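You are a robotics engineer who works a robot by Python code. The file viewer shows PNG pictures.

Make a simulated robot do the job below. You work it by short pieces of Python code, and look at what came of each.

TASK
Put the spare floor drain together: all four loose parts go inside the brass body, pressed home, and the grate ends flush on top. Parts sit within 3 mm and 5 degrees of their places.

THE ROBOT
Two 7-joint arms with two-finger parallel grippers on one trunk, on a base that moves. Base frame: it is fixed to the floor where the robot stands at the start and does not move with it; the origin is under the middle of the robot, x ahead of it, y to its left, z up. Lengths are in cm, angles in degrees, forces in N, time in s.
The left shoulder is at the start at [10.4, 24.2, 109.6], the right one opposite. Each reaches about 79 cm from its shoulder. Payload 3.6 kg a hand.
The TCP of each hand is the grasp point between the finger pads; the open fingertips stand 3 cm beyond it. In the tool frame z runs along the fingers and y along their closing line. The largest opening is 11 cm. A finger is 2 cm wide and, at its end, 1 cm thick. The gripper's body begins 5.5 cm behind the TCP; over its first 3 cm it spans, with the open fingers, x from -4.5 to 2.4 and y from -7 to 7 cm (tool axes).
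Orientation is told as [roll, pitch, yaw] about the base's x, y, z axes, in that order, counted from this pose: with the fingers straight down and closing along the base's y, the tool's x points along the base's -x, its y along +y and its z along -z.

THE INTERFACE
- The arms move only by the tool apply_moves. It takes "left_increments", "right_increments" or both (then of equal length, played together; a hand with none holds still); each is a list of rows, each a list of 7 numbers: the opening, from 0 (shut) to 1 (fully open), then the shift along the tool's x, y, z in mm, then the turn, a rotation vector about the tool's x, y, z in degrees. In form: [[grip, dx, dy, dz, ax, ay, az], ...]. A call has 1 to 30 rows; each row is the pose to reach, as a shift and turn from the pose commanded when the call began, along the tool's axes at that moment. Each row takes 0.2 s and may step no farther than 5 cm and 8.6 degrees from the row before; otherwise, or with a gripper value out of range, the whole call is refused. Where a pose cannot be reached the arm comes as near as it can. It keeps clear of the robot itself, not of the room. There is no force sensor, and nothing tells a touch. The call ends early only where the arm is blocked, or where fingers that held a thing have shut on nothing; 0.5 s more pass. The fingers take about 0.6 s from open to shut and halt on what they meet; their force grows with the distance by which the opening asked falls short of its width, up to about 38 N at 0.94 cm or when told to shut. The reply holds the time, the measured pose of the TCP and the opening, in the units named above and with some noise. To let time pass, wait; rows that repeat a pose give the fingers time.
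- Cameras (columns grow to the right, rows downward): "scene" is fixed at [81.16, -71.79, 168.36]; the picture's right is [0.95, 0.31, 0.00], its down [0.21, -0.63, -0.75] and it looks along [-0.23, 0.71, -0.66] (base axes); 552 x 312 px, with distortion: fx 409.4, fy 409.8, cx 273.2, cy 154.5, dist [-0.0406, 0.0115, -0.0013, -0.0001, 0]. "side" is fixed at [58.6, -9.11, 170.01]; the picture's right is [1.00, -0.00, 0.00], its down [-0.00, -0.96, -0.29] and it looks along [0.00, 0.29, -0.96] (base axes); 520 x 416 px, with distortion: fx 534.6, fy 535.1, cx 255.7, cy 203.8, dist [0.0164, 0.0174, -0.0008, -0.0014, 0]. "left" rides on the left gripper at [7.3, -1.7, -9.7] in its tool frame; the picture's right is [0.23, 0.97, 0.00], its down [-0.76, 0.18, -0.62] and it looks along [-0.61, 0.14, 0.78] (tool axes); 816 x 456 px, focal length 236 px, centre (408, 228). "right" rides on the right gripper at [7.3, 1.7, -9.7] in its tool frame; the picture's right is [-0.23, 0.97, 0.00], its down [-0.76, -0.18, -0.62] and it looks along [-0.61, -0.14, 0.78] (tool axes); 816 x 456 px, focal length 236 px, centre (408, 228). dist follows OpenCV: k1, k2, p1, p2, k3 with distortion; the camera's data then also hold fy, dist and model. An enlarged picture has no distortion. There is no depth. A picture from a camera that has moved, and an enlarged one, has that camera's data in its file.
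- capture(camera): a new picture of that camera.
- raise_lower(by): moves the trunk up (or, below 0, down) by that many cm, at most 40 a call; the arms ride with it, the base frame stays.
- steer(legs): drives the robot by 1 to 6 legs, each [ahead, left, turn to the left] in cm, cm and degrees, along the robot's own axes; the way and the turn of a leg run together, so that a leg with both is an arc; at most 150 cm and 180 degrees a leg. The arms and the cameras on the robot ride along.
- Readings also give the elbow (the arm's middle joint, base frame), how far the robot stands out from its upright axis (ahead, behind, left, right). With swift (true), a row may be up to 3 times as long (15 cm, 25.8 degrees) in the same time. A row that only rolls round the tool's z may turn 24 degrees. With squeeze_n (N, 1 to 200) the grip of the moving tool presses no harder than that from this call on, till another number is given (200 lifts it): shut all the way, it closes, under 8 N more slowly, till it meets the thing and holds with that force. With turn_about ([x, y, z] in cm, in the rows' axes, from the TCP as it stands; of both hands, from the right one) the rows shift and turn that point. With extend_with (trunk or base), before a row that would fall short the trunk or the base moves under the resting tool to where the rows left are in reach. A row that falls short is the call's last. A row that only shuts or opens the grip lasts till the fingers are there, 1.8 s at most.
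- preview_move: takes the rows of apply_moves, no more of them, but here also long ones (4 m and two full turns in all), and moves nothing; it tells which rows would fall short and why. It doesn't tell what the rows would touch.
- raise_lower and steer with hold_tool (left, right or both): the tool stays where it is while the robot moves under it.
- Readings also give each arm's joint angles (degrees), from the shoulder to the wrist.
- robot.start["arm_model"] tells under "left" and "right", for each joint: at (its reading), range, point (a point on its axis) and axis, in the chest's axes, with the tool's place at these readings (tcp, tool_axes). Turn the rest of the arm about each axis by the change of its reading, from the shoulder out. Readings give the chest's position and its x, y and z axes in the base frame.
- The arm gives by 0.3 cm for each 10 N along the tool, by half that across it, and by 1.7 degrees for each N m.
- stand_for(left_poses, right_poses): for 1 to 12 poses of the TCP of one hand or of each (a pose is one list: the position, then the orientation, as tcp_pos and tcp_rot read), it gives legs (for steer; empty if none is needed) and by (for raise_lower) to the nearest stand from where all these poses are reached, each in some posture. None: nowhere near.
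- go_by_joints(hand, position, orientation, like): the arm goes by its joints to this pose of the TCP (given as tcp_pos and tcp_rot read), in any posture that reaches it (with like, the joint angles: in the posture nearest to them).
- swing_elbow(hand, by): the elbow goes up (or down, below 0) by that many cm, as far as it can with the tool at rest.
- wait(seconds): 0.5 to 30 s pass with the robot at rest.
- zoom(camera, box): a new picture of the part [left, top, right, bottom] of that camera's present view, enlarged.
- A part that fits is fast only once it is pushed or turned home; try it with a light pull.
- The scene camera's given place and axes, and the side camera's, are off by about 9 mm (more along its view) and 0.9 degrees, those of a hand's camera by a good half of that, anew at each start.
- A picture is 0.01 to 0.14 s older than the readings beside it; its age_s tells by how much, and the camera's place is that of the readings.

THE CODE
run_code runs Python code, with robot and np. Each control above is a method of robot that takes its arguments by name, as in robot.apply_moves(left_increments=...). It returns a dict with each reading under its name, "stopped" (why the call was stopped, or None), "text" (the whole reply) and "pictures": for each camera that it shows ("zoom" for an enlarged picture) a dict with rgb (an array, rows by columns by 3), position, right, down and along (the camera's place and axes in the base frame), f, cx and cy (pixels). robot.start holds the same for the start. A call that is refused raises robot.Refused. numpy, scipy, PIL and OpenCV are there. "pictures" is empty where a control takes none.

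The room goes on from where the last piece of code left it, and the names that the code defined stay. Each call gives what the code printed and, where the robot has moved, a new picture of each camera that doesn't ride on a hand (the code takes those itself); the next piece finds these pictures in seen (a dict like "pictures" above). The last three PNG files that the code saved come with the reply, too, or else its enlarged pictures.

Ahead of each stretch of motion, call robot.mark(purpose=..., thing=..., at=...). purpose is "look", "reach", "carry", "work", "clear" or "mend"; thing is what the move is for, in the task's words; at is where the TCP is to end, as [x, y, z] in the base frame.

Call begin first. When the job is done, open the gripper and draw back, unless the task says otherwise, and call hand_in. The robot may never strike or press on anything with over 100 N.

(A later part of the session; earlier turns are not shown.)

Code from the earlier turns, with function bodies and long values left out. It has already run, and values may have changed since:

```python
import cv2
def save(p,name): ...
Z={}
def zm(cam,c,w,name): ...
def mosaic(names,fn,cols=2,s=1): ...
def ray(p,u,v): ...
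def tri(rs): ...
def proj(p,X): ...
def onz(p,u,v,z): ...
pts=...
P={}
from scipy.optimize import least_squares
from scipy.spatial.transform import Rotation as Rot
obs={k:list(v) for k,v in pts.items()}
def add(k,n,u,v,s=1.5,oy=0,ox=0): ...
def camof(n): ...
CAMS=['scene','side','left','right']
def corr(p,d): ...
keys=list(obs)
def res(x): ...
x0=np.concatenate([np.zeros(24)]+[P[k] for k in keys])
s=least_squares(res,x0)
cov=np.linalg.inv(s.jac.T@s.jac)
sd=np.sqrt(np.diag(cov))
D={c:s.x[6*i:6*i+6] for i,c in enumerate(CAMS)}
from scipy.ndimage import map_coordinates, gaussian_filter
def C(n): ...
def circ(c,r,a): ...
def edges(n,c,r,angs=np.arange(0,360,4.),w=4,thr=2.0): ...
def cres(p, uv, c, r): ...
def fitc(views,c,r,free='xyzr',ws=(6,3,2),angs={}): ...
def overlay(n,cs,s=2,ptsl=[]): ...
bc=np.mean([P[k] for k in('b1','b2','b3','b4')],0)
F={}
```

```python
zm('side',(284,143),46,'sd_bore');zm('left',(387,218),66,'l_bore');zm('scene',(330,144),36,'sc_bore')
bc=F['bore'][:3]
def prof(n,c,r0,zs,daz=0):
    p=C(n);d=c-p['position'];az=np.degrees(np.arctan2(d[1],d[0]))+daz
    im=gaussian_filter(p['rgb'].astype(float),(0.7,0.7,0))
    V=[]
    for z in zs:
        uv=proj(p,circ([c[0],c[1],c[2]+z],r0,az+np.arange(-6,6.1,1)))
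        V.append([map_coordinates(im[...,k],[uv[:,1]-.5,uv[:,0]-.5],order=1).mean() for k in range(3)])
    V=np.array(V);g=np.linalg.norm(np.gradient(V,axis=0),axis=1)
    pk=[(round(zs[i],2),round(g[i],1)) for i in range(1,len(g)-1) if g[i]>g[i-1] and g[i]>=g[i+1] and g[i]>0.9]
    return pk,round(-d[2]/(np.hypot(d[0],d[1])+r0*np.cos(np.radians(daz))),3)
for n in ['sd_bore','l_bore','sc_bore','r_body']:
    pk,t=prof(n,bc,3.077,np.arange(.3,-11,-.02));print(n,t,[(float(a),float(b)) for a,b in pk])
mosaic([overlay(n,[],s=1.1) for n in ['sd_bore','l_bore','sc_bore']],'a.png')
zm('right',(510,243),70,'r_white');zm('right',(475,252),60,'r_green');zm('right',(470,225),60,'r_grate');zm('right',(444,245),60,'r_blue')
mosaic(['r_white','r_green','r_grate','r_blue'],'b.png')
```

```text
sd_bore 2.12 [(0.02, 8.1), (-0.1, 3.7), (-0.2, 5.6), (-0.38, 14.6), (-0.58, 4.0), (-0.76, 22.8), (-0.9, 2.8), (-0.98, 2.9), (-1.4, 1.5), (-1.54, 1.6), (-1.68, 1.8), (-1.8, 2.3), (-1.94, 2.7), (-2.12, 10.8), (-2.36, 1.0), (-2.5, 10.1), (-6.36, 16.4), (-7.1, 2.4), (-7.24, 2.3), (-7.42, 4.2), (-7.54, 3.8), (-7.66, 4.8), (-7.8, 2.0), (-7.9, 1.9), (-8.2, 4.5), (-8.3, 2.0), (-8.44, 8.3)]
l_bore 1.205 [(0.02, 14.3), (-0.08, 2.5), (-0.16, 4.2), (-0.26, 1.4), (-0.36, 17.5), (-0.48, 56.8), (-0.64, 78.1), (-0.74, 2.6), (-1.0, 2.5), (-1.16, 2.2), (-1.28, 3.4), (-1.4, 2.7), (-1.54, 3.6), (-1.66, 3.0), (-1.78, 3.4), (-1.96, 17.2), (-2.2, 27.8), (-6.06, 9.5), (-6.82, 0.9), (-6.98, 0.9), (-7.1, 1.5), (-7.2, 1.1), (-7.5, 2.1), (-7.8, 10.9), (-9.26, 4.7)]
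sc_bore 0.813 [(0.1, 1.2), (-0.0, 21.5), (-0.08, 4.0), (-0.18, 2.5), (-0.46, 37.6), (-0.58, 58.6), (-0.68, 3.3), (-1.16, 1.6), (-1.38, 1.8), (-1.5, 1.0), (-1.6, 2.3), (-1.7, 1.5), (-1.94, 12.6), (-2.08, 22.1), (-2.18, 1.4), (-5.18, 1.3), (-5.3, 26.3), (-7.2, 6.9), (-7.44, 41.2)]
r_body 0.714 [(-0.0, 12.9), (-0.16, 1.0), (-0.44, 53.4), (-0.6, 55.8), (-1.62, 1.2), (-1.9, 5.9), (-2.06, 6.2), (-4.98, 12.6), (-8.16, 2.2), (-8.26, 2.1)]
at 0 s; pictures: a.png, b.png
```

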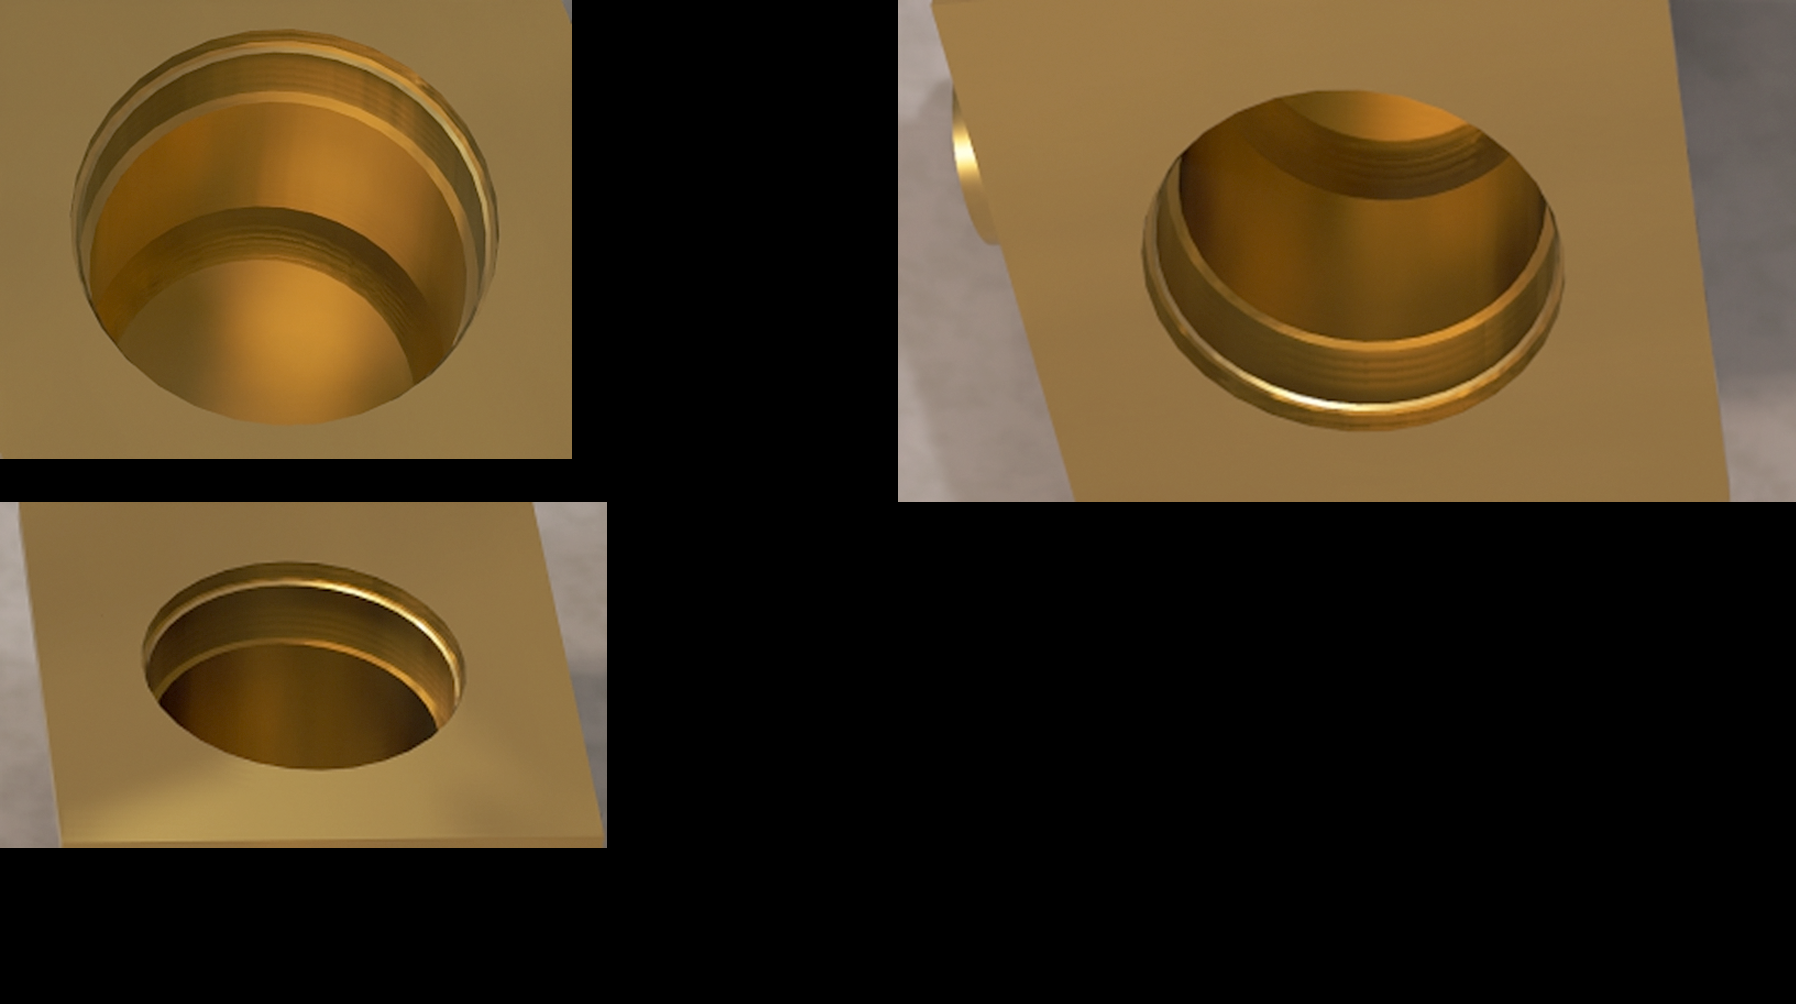

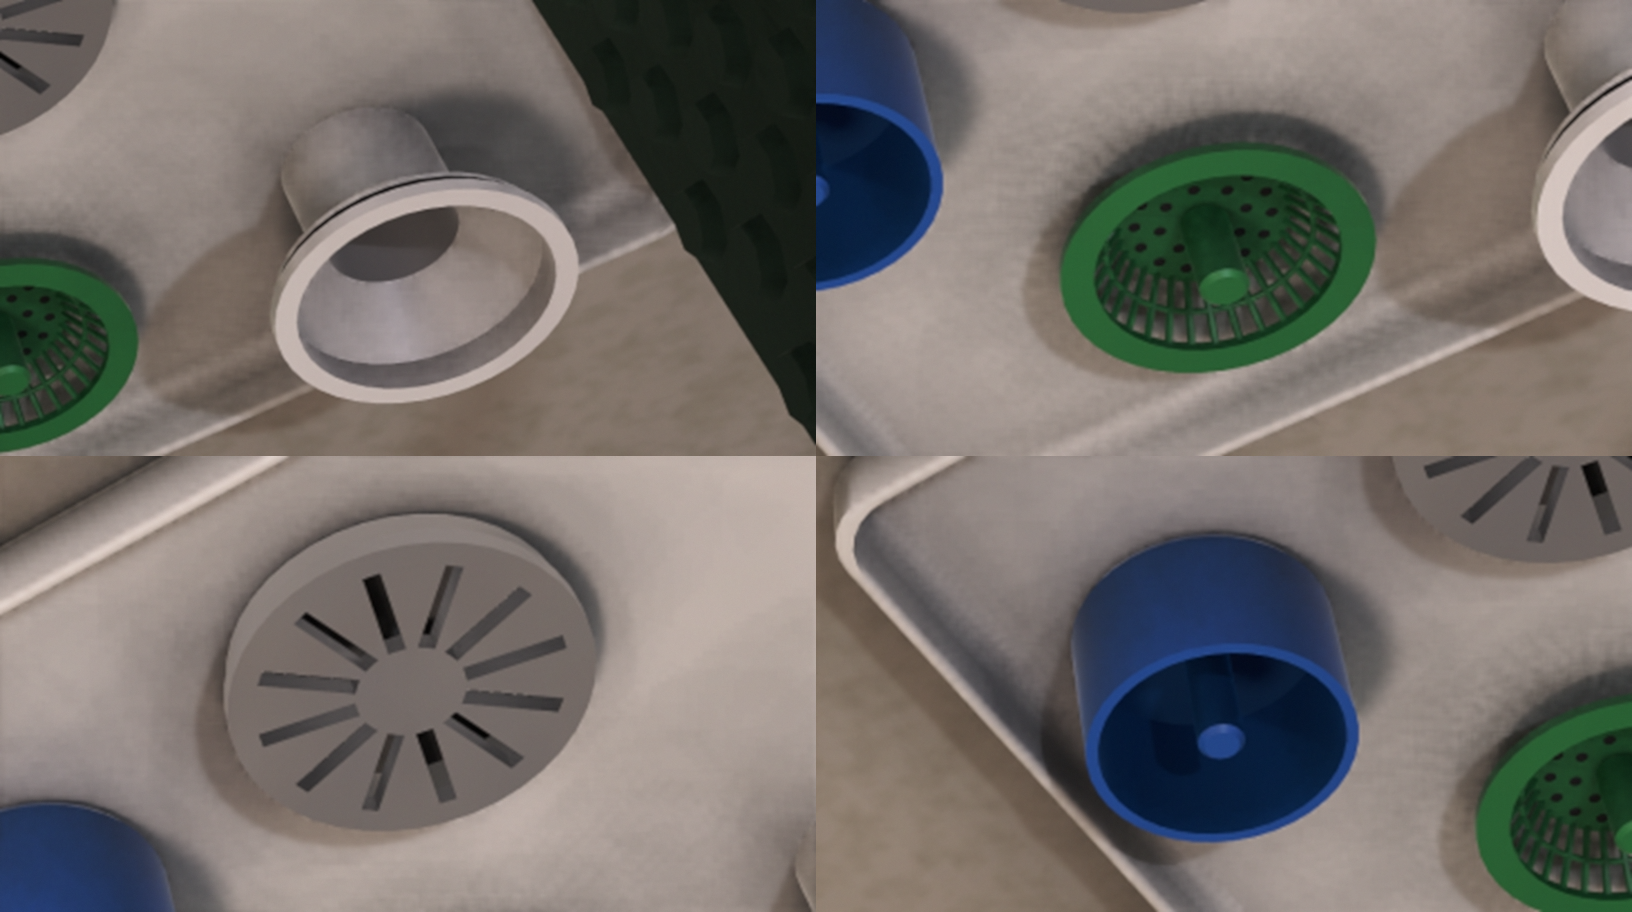

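```python
zm('scene',(195,125),150,'sc_rh');zm('scene',(265,48),120,'sc_lh');zm('side',(125,65),130,'sd_lh')
mosaic([overlay(n,[],s=1.6,ptsl=[np.array(robot.start[h+'_tcp_pos'])+[dx,dy,-3] for h in('left','right') for dx in(-1,1) for dy in(-5.5,5.5)]) for n in['sc_rh','sc_lh','sd_lh']],'a.png')
zm('right',(270,260),260,'r_f1');zm('right',(560,215),260,'r_f2')
mosaic([overlay(n,[],s=1.5,ptsl=[np.array(robot.start[h+'_tcp_pos'])+[dx,dy,-3] for h in('right',) for dx in(-1,1) for dy in(-5.5,5.5)]) for n in['r_f1','r_f2']],'b.png',cols=1)
Z['sc_0']=robot.start['pictures']['scene'];Z['sd_0']=robot.start['pictures']['side']
for a,b in [((396,190),(441,275)),((405,214),(467,326)),((405,125),(459,186))]:
    print(tri([ray(C('sc_0'),*a),ray(C('sd_0'),*b)]))
for uv in [(140,65),(272,415),(310,0),(497,372)]: print(onz(C('sd_0'),*uv,75.85))
poses=[[71.8,-6.8,80.5,0,0,20],[74.2,8,82,0,0,20],[76.9,.2,80,0,0,20],[67.7,0,79.5,0,0,20],[64.3,28.9,80,0,0,20],[64.3,28.9,95,0,0,20]]
print(robot.stand_for(right_poses=poses));print(robot.stand_for(left_poses=poses))
```

```text
(array([85.98452984,  3.32973766, 94.31415534]), [0.009283901416689761, 0.009283901416714868])
(array([88.83132127, -3.90311961, 94.50346061]), [0.004244702133208995, 0.004244702133207167])
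(array([ 84.68807581,  12.42688451, 107.48053749]), [0.045760046709094955, 0.045760046709107674])
[36.0058652  48.99756912 75.85      ]
[ 61.91436534 -17.01226658  75.85      ]
[70.8729853  64.56494518 75.85      ]
[100.40041158 -10.29458115  75.85      ]
{'stopped': None, 'text': 'legs: [[15.0, 22.5, 0.0]]\nby: -10.0', 'legs': [[15.0, 22.5, 0.0]], 'by': -10.0, 'pictures': {}}
{'stopped': None, 'text': 'legs: [[22.5, -7.5, 0.0]]\nby: 0.0', 'legs': [[22.5, -7.5, 0.0]], 'by': 0.0, 'pictures': {}}
at 0 s; pictures: scene, side, a.png, b.png
```

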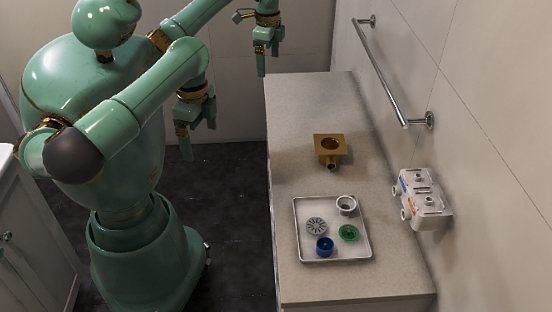

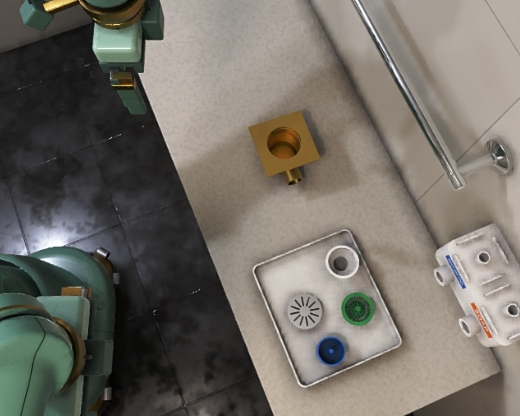

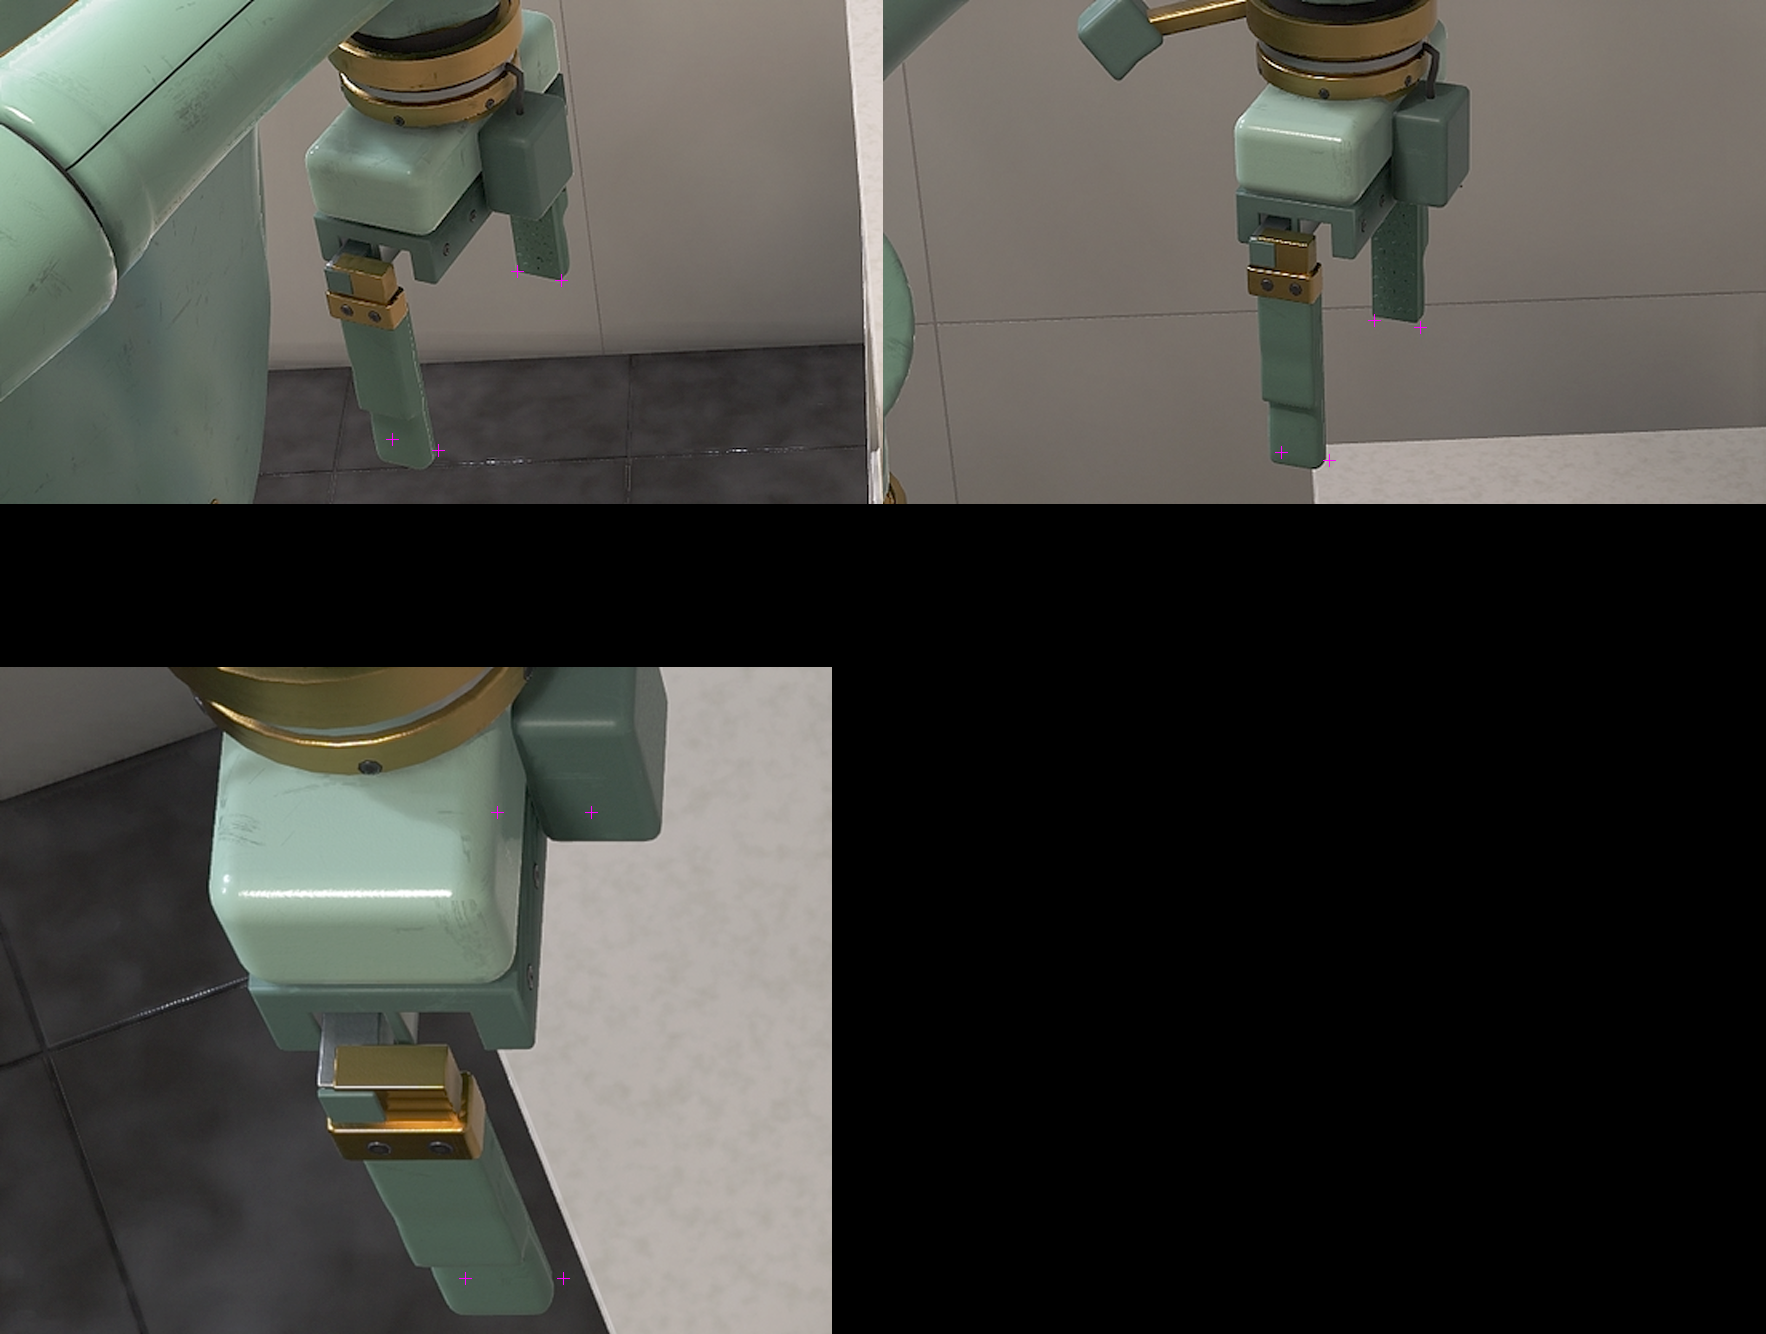

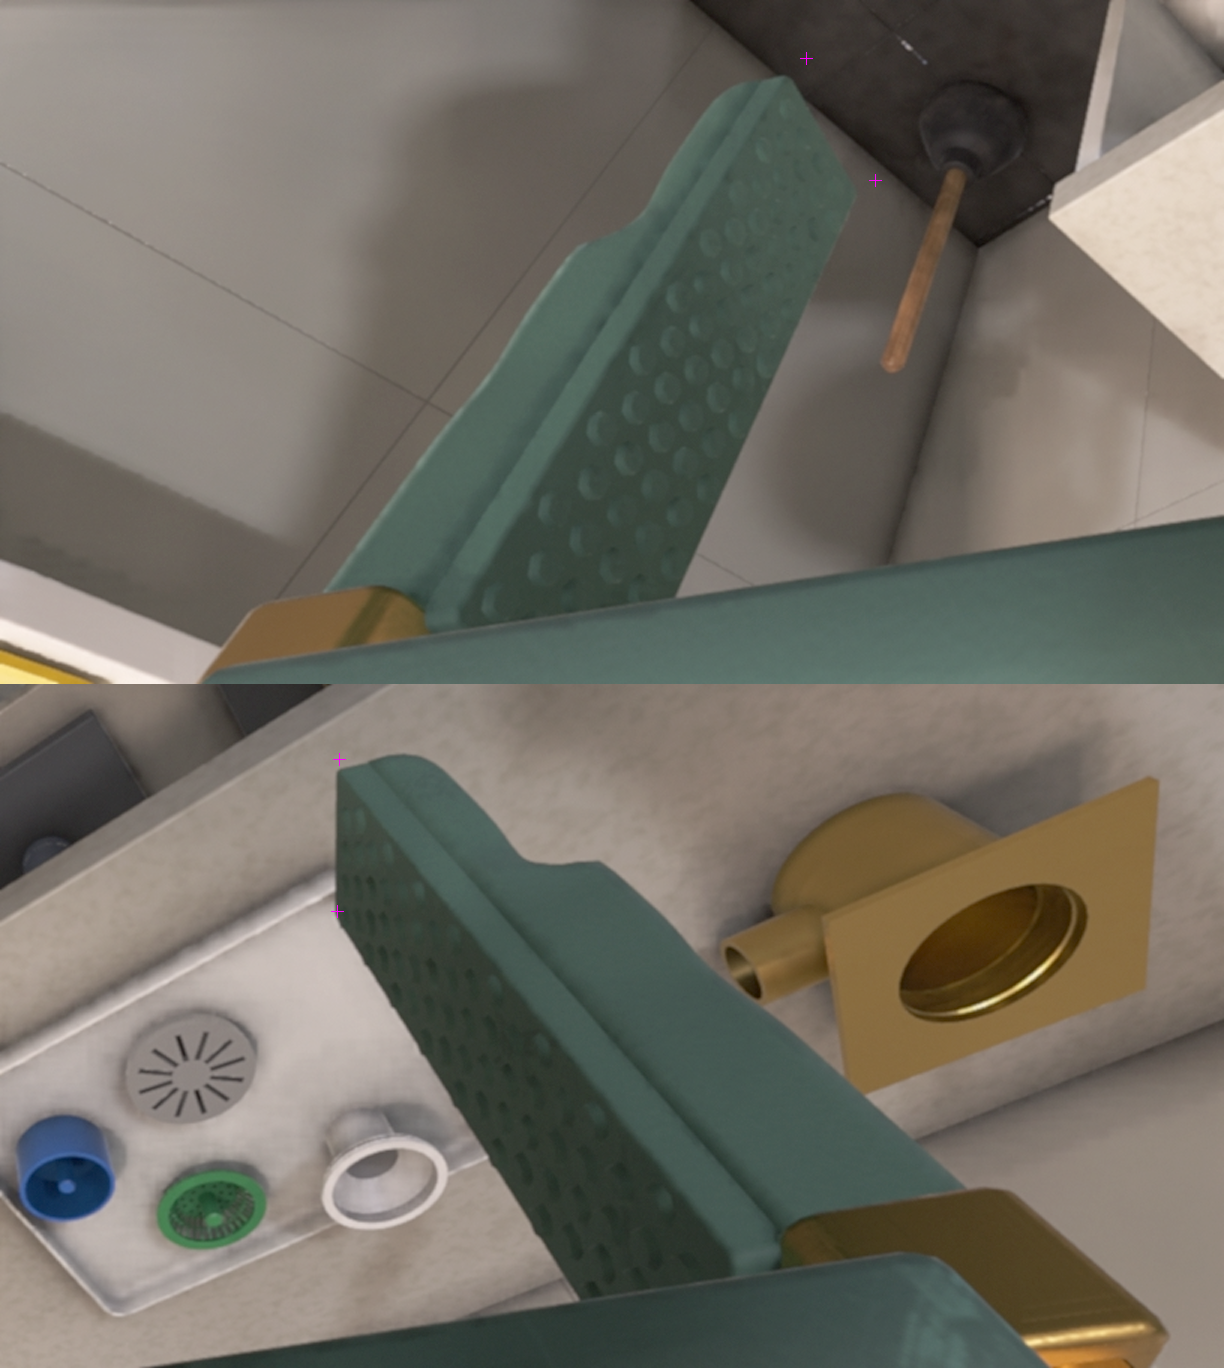

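```python
R0=np.diag([-1.,1,-1])
def Rof(rpy): return Rot.from_euler('xyz',rpy,degrees=True).as_matrix()@R0
S=robot.start
def row(p0,Rm0,p,Rm,g):
    return [float(g)]+list(map(float,Rm0.T@(np.array(p)-p0)*10))+list(map(float,np.degrees(Rot.from_matrix(Rm0.T@Rm).as_rotvec())))
p0=np.array(S['right_tcp_pos']);Rm0=Rof(S['right_tcp_rot'])
W=[[71.8,-6.8,92],[71.8,-6.8,80.5],[71.8,-6.8,92],[64.3,28.9,93],[64.3,28.9,80],[64.3,28.9,93],[76.9,.2,79]]
for bx,by,h in [(17,7,21),(18,10,21),(19,11,21)]:
    Rb=Rot.from_euler('z',h,degrees=True).as_matrix()
    rows=[row(p0,Rm0,Rb.T@(np.array(w)-[bx,by,0]),Rof([0,0,21-h]),.2) for w in W]
    print(bx,by,h,robot.preview_move(right_increments=rows)['text'])
def ontool(n,u,v,x=1.0):
    o,d=ray(C(n),u,v);o=Rm0.T@(o-p0);d=Rm0.T@d;return o+d*(x-o[0])/d[0]
for u,v in [(338,771),(370,762),(410,754),(445,772),(525,860),(598,861),(720,975),(965,1188),(1005,1190),(735,1272)]:
    print(ontool('r_f2',u/1.5,(v-684)/1.5).round(2))
for u,v in [(790,76),(720,92),(645,215),(578,248),(325,590),(460,605)]:
    print(ontool('r_f1',u/1.5,v/1.5).round(2))
print(Rm0.T@(Z['r_f1']['position']-p0))
```

```text
17 7 21 every row is in reach
18 10 21 every row is in reach
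19 11 21 every row is in reach
[1.   5.4  2.75]
[1.   5.76 2.8 ]
[1.   6.19 2.79]
[1.   6.34 2.2 ]
[1.   6.28 0.17]
[ 1.    6.79 -0.08]
[ 1.    6.77 -1.98]
[ 1.    6.83 -4.34]
[ 1.   7.  -4.4]
[ 1.    5.36 -4.7 ]
[ 1.   -5.59  2.59]
[ 1.   -6.53  2.56]
[ 1.   -6.39  0.1 ]
[ 1.   -6.99 -0.28]
[ 1.   -7.03 -4.27]
[ 1.   -5.63 -4.59]
[ 7.30022363  1.65463281 -9.9344011 ]
at 0 s; pictures: scene, side
```

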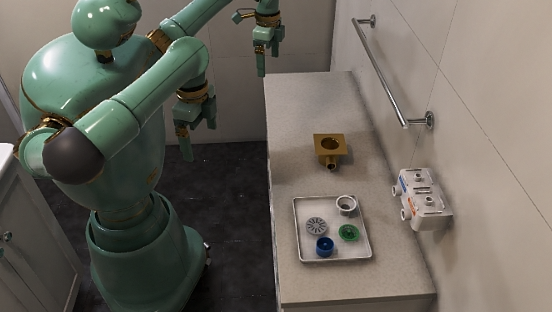

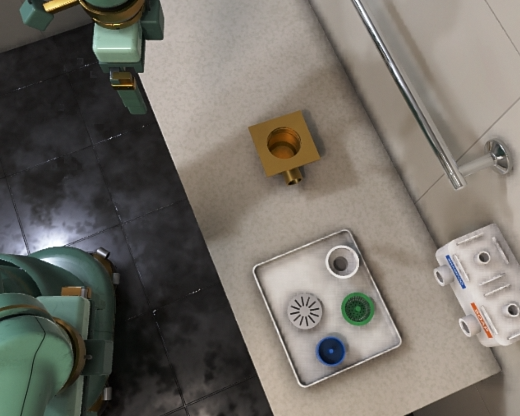

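```python
robot.mark(purpose='reach',thing='blue trap cup (first loose part)',at=[58,17,109.6])
S=robot.steer(legs=[[19,7,21]]);print(S['text'])
for h in('left','right'):
    p=robot.capture(camera=h);Z[h[0]+'_1']=p['pictures'][h];print({k:v for k,v in p['pictures'][h].items() if k!='rgb'});print(p['text'])
mosaic(['l_1','r_1'],'a.png',cols=1,s=1.3)
```

```text
clock: 3.2
left_tcp_pos: [48.01, 52.88, 110.49]
left_tcp_rot: [-0.1, -0.1, 21.1]
left_grip_width: 11.03
left_joint angles: [148.6, 57.7, -107.9, 110.2, 163.9, -126.7, 96.7]
left_elbow: [22.68, 64.83, 122.42]
right_tcp_pos: [57.97, 16.84, 109.82]
right_tcp_rot: [-0.1, 0.1, 21.0]
right_grip_width: 11.01
right_joint angles: [136.7, 28.4, -90.5, 111.0, -95.3, 114.8, -134.5]
right_elbow: [62.9, -11.15, 125.15]
trunk travel left (down, up): [-21.4, 54.9]
robot x, y, heading: [17.4, 10.28, 20.8]
stands out: [49.3, 30.6, 56.2, 42.1]
chest position: [25.33, 13.15, 110.09]
chest axes: [[0.907, 0.3489, -0.2358], [-0.359, 0.9333, 0.0001], [0.2201, 0.0845, 0.9718]]
{'position': array([ 41.71,  48.64, 120.11]), 'right': array([-5.634e-01,  8.262e-01, -7.000e-04]), 'down': array([0.6455, 0.4407, 0.6237]), 'along': array([ 0.5156,  0.3509, -0.7816]), 'f': 235.6, 'cx': 408.0, 'cy': 228.0, 'age_s': 0.09}
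taken
{'position': array([ 50.61,  15.92, 119.56]), 'right': array([-1.387e-01,  9.904e-01,  6.000e-04]), 'down': array([0.776 , 0.1083, 0.6213]), 'along': array([ 0.6152,  0.0867, -0.7836]), 'f': 235.6, 'cx': 408.0, 'cy': 228.0, 'age_s': 0.09}
taken
at 3 s; pictures: scene, side, a.png
```

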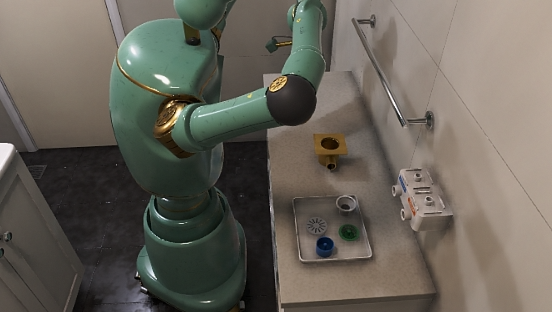

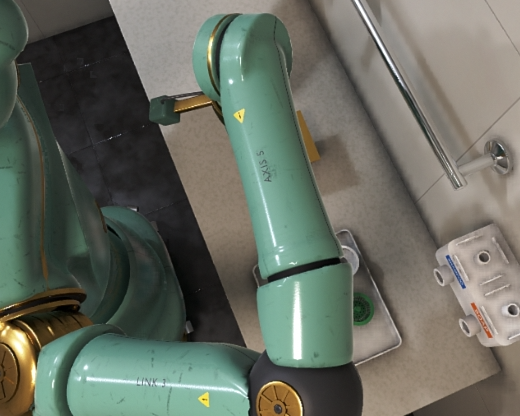

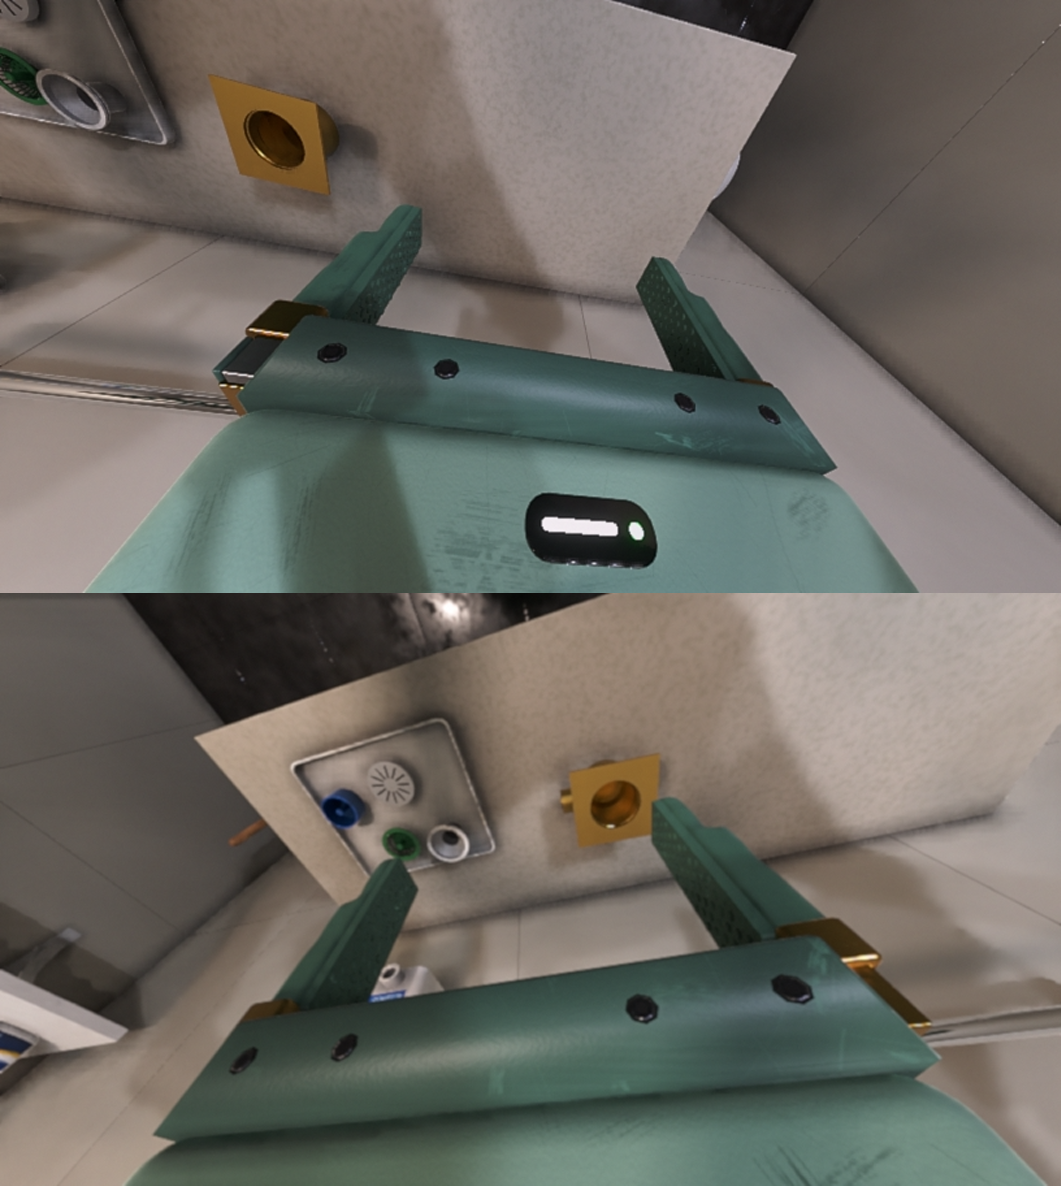

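```python
FULL={'l':'left','r':'right','sc':'scene','sd':'side'}
def zat(pre,X,size,name):
    cam=FULL[pre]
    p=corr(robot.capture(camera=cam)['pictures'][cam],D[cam])
    uv=proj(p,np.array(X[:3]));zz=(np.array(X[:3])-p['position'])@p['along']
    Wd,H={'side':(520,416),'scene':(552,312),'left':(816,456),'right':(816,456)}[cam]
    h=min(size/zz*p['f'],H);w=h*Wd/H
    uv=np.clip(uv,[w/2,h/2],[Wd-w/2,H-h/2])
    zm(cam,uv,w,pre+'_'+name);return pre+'_'+name
ns=[zat('r',F['bore'],14,'body1'),zat('l',F['bore'],16,'body1'),zat('r',F['blue_o'],8,'blue1'),zat('r',F['white_o'],8,'white1'),zat('r',F['green_o'],8,'green1'),zat('r',F['grate'],9,'grate1'),zat('l',F['white_o'],10,'white1')]
mosaic([overlay(n,list(F.values()),s=.8) for n in ns],'a.png')
```

```text
at 3 s; pictures: a.png
```

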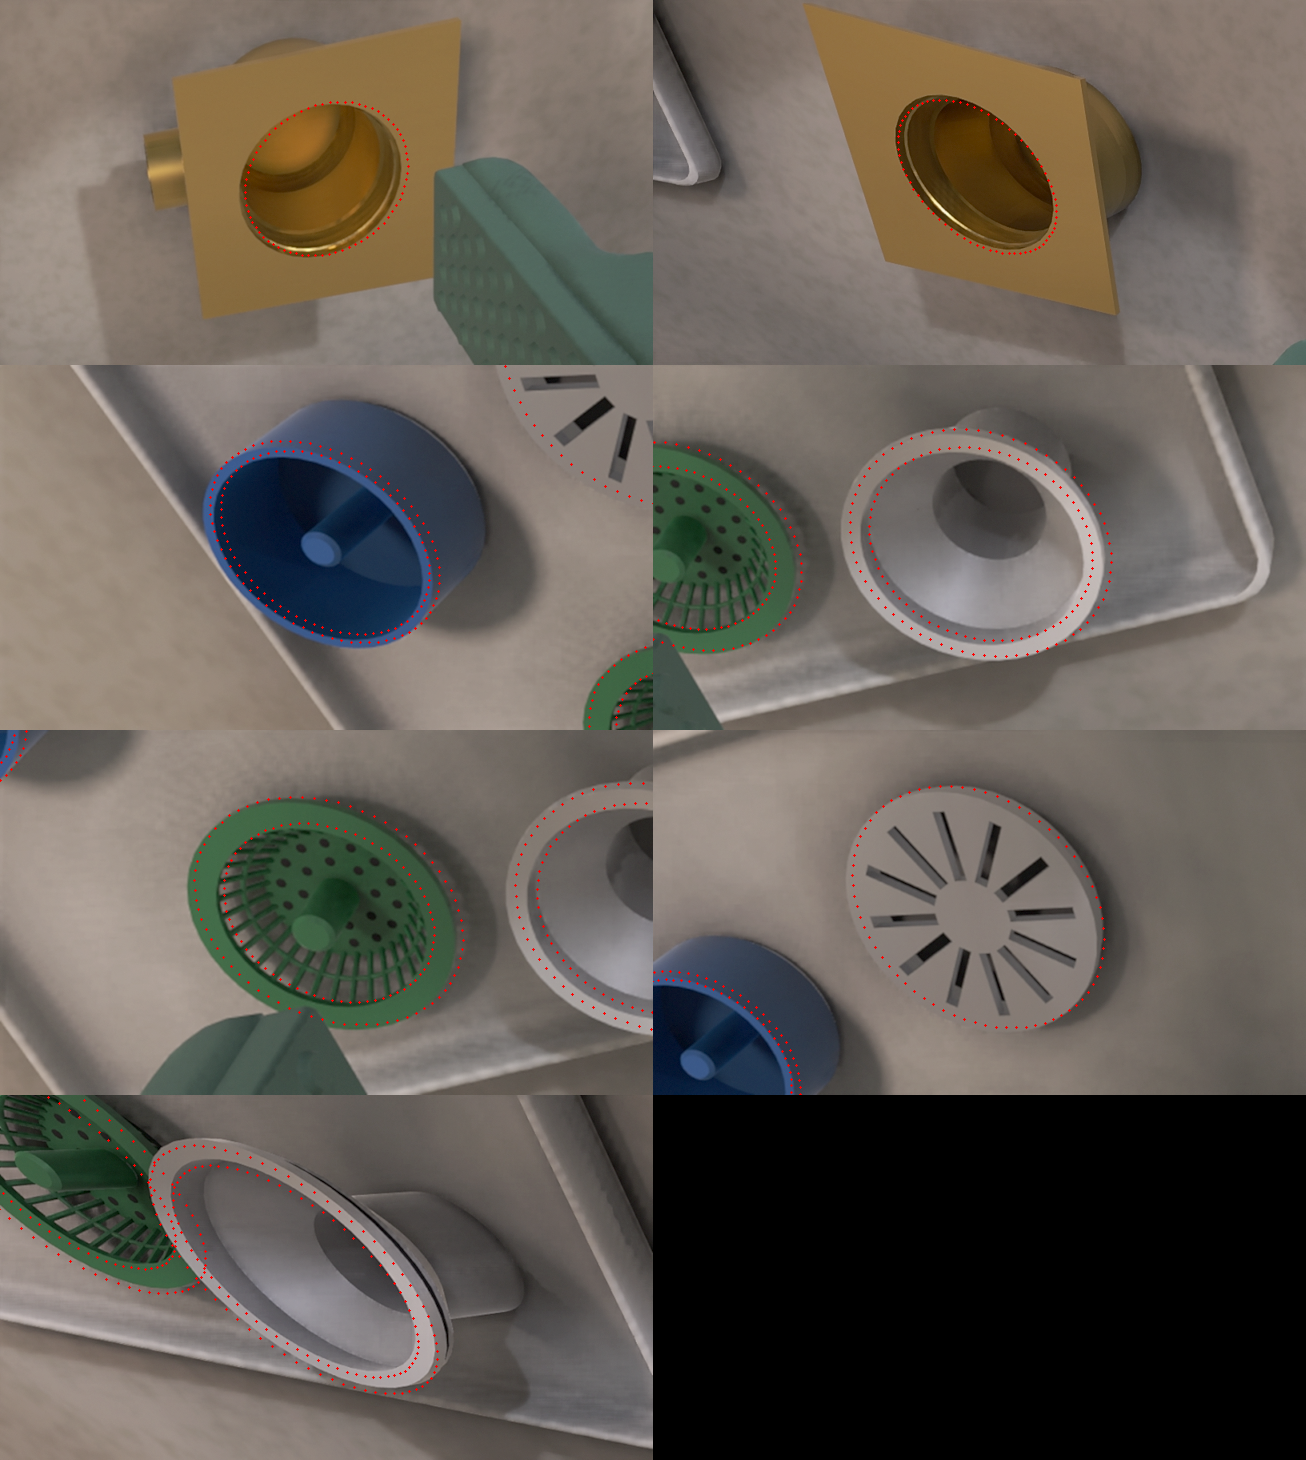

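```python
def addm(k,n,u,v,col,rw): obs.setdefault(k,[]).append((n,(u-col*653)/.8,(v-rw*365)/.8))
addm('b1','r_body1',461,21,0,0);addm('b4','r_body1',172,81,0,0);addm('b3','r_body1',203,318,0,0)
addm('b1','l_body1',1080,82,1,0);addm('b2','l_body1',1116,315,1,0);addm('b3','l_body1',886,261,1,0);addm('b4','l_body1',804,4,1,0)
addm('blue_post','r_blue1',319,550,0,1);addm('green_post','r_green1',312,934,0,2);addm('grate','r_grate1',972,917,1,2)
keys=[k for k in obs if k!='white_rim']
s=least_squares(res,np.concatenate([D[c] for c in CAMS]+[P[k] for k in keys]))
D={c:s.x[6*i:6*i+6] for i,c in enumerate(CAMS)};Pold=dict(P)
for i,k in enumerate(keys): P[k]=s.x[24+3*i:27+3*i];print(k,P[k].round(2))
print(s.cost,{c:D[c].round(2) for c in CAMS})
for k,pk in dict(blue_o='blue_post',blue_i='blue_post',white_o='green_post',white_i='green_post',green_o='green_post',green_i='green_post',grate='grate').items(): F[k][:3]+=P[pk]-Pold[pk]
F['bore'][:3]=np.mean([P[k] for k in('b1','b2','b3','b4')],0)
# edge based bundle adjustment
OB={'bore':['sc_body','sd_body','l_body','r_body','r_body1','l_body1'],
'blue_o':['sc_blue','sd_blue','l_tray','r_blue','r_blue1'],'blue_i':['sc_blue','sd_blue','l_tray','r_blue','r_blue1'],
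'white_o':['sc_white','sd_white','r_white','r_white1','l_white1'],'white_i':['sc_white','sd_white','r_white','r_white1','l_white1'],
'green_o':['sc_green','sd_green','r_green','r_green1'],'green_i':['sc_green','sd_green','r_green','r_green1'],'grate':['sc_grate','sd_grate','r_grate','r_grate1']}
ANG={}
def farside(n,c,half=85):
    d=np.array(c[:3])-C(n)['position'];az=np.degrees(np.arctan2(d[1],d[0]));return az+np.arange(-half,half,3.)
for k in('grate','green_o'):
    for n in OB[k]: ANG[k,n]=farside(n,F[k])
EXTRA=[]
def ba(ws=(6,3,2)):
    global D
    ks=list(OB);pk=['b1','b2','b3','b4']
    for w in ws:
        E={(k,n):edges(n,F[k][:3],F[k][3],ANG.get((k,n),np.arange(0,360,5.)),w) for k in ks for n in OB[k]}
        def f(x,rep=False):
            DD={c:x[6*i:6*i+6] for i,c in enumerate(CAMS)};FF={k:x[24+4*i:28+4*i] for i,k in enumerate(ks)}
            r=[];cc={}
            for c in CAMS:
                q=1 if c in('scene','side') else .55
                r+=[DD[c][:3]/(np.array([.55,.55,.9])*q),DD[c][3:]/(.6*q)]
            def cam(n):
                if n not in cc: cc[n]=corr(Z[n],DD[camof(n)])
                return cc[n]
            for (k,n),e in E.items():
                if len(e):
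                    q=cres(cam(n),e,FF[k][:3],FF[k][3])
                    if rep: print(k,n,len(e),np.median(abs(q)).round(2),end='; ')
                    r.append(np.sign(q)*np.sqrt(np.log1p(q*q))*.4)
            for i,k in enumerate(pk):
                X=circ(FF['bore'][:3],x[-1],np.array(x[-2]+135-90*i))
                for n,u,v in obs[k]: r.append((proj(cam(n),X)-[u,v])/1.0)
            for a in('blue','white','green'):
                if a+'_o' in FF and a+'_i' in FF: r.append((FF[a+'_o'][:3]-FF[a+'_i'][:3])/.005)
            for g in EXTRA: r.append(g(DD,FF))
            return np.concatenate(r)
        s=least_squares(f,np.concatenate([D[c] for c in CAMS]+[F[k] for k in ks]+[[19.5,7.1]]),max_nfev=25)
        D={c:s.x[6*i:6*i+6] for i,c in enumerate(CAMS)}
        for i,k in enumerate(ks):F[k]=s.x[24+4*i:28+4*i]
    sd=np.sqrt(np.diag(np.linalg.inv(s.jac.T@s.jac)));f(s.x,True);print()
    for i,c in enumerate(CAMS): print(c,D[c].round(2),sd[6*i:6*i+6].round(2))
    for i,k in enumerate(ks): print(k,F[k].round(3),sd[24+4*i:28+4*i].round(2))
    print(s.x[-2],s.x[-1]*2**.5,s.cost)
ba()
```

```text
blue_post [71.96 -6.91 79.12]
green_post [77.05  0.12 78.14]
grate [67.95 -0.22 77.25]
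b1 [58.21 31.85 82.91]
b2 [67.66 35.2  82.91]
b3 [70.99 25.73 82.92]
b4 [61.53 22.39 82.92]
19.559536498239584 {'scene': array([-0.18, -0.24,  0.4 , -0.46, -0.97, -0.09]), 'side': array([ 0.04, -0.25, -0.94, -0.12,  0.52, -0.  ]), 'left': array([-0.31,  0.41, -0.35,  0.23, -0.35,  0.01]), 'right': array([ 0.35, -0.3 ,  1.09,  0.08,  0.02,  0.42])}
bore sc_body 70 0.05; bore sd_body 71 0.2; bore l_body 72 0.22; bore r_body 72 0.26; bore r_body1 72 0.26; bore l_body1 72 0.26; blue_o sc_blue 72 0.01; blue_o sd_blue 70 0.12; blue_o l_tray 69 0.25; blue_o r_blue 71 0.25; blue_o r_blue1 72 0.25; blue_i sc_blue 72 0.01; blue_i sd_blue 72 0.01; blue_i l_tray 72 0.23; blue_i r_blue 72 0.01; blue_i r_blue1 72 0.25; white_o sc_white 69 0.24; white_o sd_white 61 0.29; white_o r_white 71 0.22; white_o r_white1 69 0.25; white_o l_white1 70 0.25; white_i sc_white 72 0.25; white_i sd_white 72 0.04; white_i r_white 72 0.23; white_i r_white1 69 0.03; white_i l_white1 72 0.26; green_o sc_green 57 0.25; green_o sd_green 57 0.22; green_o r_green 57 0.25; green_o r_green1 50 0.26; green_i sc_green 68 0.21; green_i sd_green 67 0.21; green_i r_green 69 0.23; green_i r_green1 63 0.21; grate sc_grate 55 0.25; grate sd_grate 57 0.24; grate r_grate 54 0.25; grate r_grate1 46 0.13; 
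scene [-0.25 -0.24  0.51 -0.45 -0.98 -0.04] [0.34 0.32 0.41 0.1  0.11 0.12]
side [ 0.12 -0.3  -0.77 -0.14  0.41  0.02] [0.29 0.28 0.28 0.14 0.14 0.12]
left [-0.32  0.5  -0.31  0.44 -0.32  0.08] [0.14 0.17 0.25 0.05 0.09 0.09]
right [ 0.36 -0.33  1.11  0.2   0.04  0.44] [0.17 0.18 0.26 0.06 0.08 0.09]
bore [64.488 28.796 82.921  3.06 ] [0.23 0.17 0.29 0.01]
blue_o [71.845 -6.837 79.128  2.326] [0.27 0.23 0.3  0.01]
blue_i [71.845 -6.837 79.128  2.117] [0.27 0.23 0.3  0.01]
white_o [74.273  7.882 80.229  2.871] [0.26 0.21 0.3  0.01]
white_i [74.272  7.882 80.229  2.448] [0.26 0.21 0.3  0.01]
green_o [76.959  0.176 77.466  2.826] [0.28 0.23 0.3  0.01]
green_i [76.958  0.176 77.466  2.218] [0.28 0.23 0.3  0.01]
grate [67.833 -0.155 77.221  3.003] [0.26 0.21 0.3  0.01]
19.400314273011762 10.00917770915575 36.84320478113206
at 3 s; pictures: none, as the robot has not moved
```

```python
from scipy.interpolate import PchipInterpolator
st=robot.start
Rch=np.array(st['chest axes']).T
Rt_start=Rch@np.array(st['arm_model']['right']['tool_axes']).T
print(Rt_start.round(4))
def camR(p): return np.stack([p['right'],p['down'],p['along']],1)
Rct=Rt_start.T@camR(Z['r0']);tct=np.array([7.3,1.7,-9.7])
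def tool_of(p):
    Rm=Rot.from_matrix(camR(p)@Rct.T).as_matrix();return np.array(p['position'])-Rm@tct,Rm
def tool(): return tool_of(robot.capture(camera='right')['pictures']['right'])
def rpy(Rm): return Rot.from_matrix(Rm@R0).as_euler('xyz',degrees=True)
G=[1.0]
def rounded(pts,rad):
    pts=[np.array(p,float) for p in pts];out=[pts[0]]
    for a,b,c in zip(pts,pts[1:],pts[2:]):
        l1=np.linalg.norm(b-a);l2=np.linalg.norm(c-b)
        s=b+(a-b)/l1*min(rad,l1*.5);e=b+(c-b)/l2*min(rad,l2*.5)
        out+=[(1-t)**2*s+2*t*(1-t)*b+t*t*e for t in np.linspace(0,1,15)]
    out.append(pts[-1]);return np.array(out)
def go(way,ori=(0,0,21),g=None,step=3.5,rad=5,gwin=(0,1),nmin=2,dry=False,**kw):
    p,Rm=tool();path=rounded([p]+list(way),rad)
    L=np.r_[0,np.cumsum(np.linalg.norm(np.diff(path,axis=0),axis=1))]
    rv=Rot.from_matrix(Rm.T@Rof(ori)).as_rotvec() if ori is not None else np.zeros(3)
    n=int(min(30,max(nmin,np.ceil(1.5*L[-1]/step),np.ceil(1.5*np.degrees(np.linalg.norm(rv))/7))))
    g0=G[0];g=g0 if g is None else g;rows=[]
    for i in range(1,n+1):
        t=i/n;s=3*t*t-2*t**3
        q=[np.interp(s*L[-1],L,path[:,k]) for k in range(3)]
        gg=g0+(g-g0)*np.clip((t-gwin[0])/(gwin[1]-gwin[0]),0,1)
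        rows.append(row(p,Rm,q,Rm@Rot.from_rotvec(rv*s).as_matrix(),gg))
    if dry: return robot.preview_move(right_increments=rows)['text']
    r=robot.apply_moves(right_increments=rows,**kw);G[0]=g;rep(r);return r
def rep(r):
    p,Rm=tool();print('t',r['clock'],'stopped',r['stopped'],'tcp',p.round(2),rpy(Rm).round(2),'read',r['right_tcp_pos'],'w',r['right_grip_width'],'q',r['right_joint angles'],'chest',r['chest position'])
def grip(g,n=1,**kw):
    r=robot.apply_moves(right_increments=[[G[0]+(g-G[0])*(i+1)/n,0,0,0,0,0,0] for i in range(n)],**kw);G[0]=g;rep(r);return r
print(tool())
tg=F['blue_o'][:3]+[0,0,5.2]
print(go([tg+[0,0,5],tg],g=.14,dry=True))
robot.mark(purpose='reach',thing='blue trap cup, by its post',at=list(F['blue_o'][:3]+[0,0,1.3]))
r=go([tg+[0,0,5],tg],g=.14,step=4.5,gwin=(0,.8));print(r['text'])
Z['r_2']=robot.capture(camera='right')['pictures']['right']
ns=[zat('r',F['blue_o'][:3]+[0,0,1],9,'blue2'),zat('r',F['grate'],10,'grate2'),zat('r',F['green_o'],9,'green2'),zat('r',F['white_o'],10,'white2'),zat('sc',F['blue_o'][:3]+[0,0,2],12,'blue2')]
mosaic([overlay(n,list(F.values()),s=1) for n in ['r_2']+ns],'a.png')
```

```text
[[-1.e+00 -3.e-04 -4.e-04]
 [-2.e-04  1.e+00  1.e-04]
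 [ 4.e-04  1.e-04 -1.e+00]]
(array([ 58.02593226,  16.96847243, 109.85563736]), array([[-9.32939849e-01, -3.60031634e-01, -6.78599456e-04],
       [-3.60032050e-01,  9.32939714e-01,  6.42884829e-04],
       [ 4.01633507e-04,  8.44090428e-04, -9.99999563e-01]]))
every row is in reach
t 6.2 stopped None tcp [71.74 -6.94 84.25] [-0.29  0.1  21.  ] read [71.84, -6.76, 84.0] w 1.52 q [114.0, 71.5, -114.6, 116.7, -120.5, 90.2, -161.7] chest [25.35, 13.17, 110.08]
clock: 6.2
left_tcp_pos: [48.05, 52.89, 110.47]
left_tcp_rot: [0.0, -0.1, 21.1]
left_grip_width: 11.03
left_joint angles: [148.6, 57.7, -107.9, 110.2, 163.9, -126.7, 96.7]
left_elbow: [22.74, 64.96, 122.45]
right_tcp_pos: [71.84, -6.76, 84.0]
right_tcp_rot: [-0.3, 0.2, 21.0]
right_grip_width: 1.52
right_joint angles: [114.0, 71.5, -114.6, 116.7, -120.5, 90.2, -161.7]
right_elbow: [58.07, -30.97, 110.51]
right joints allow a turn about the tool's z of: [340.0, -10.0]
trunk travel left (down, up): [-21.4, 54.9]
robot x, y, heading: [17.38, 10.27, 20.8]
stands out: [49.7, 30.7, 56.3, 60.0]
chest position: [25.35, 13.17, 110.08]
chest axes: [[0.907, 0.3486, -0.2362], [-0.3587, 0.9334, 0.0], [0.2205, 0.0847, 0.9717]]
at 6 s; pictures: scene, side, a.png
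```

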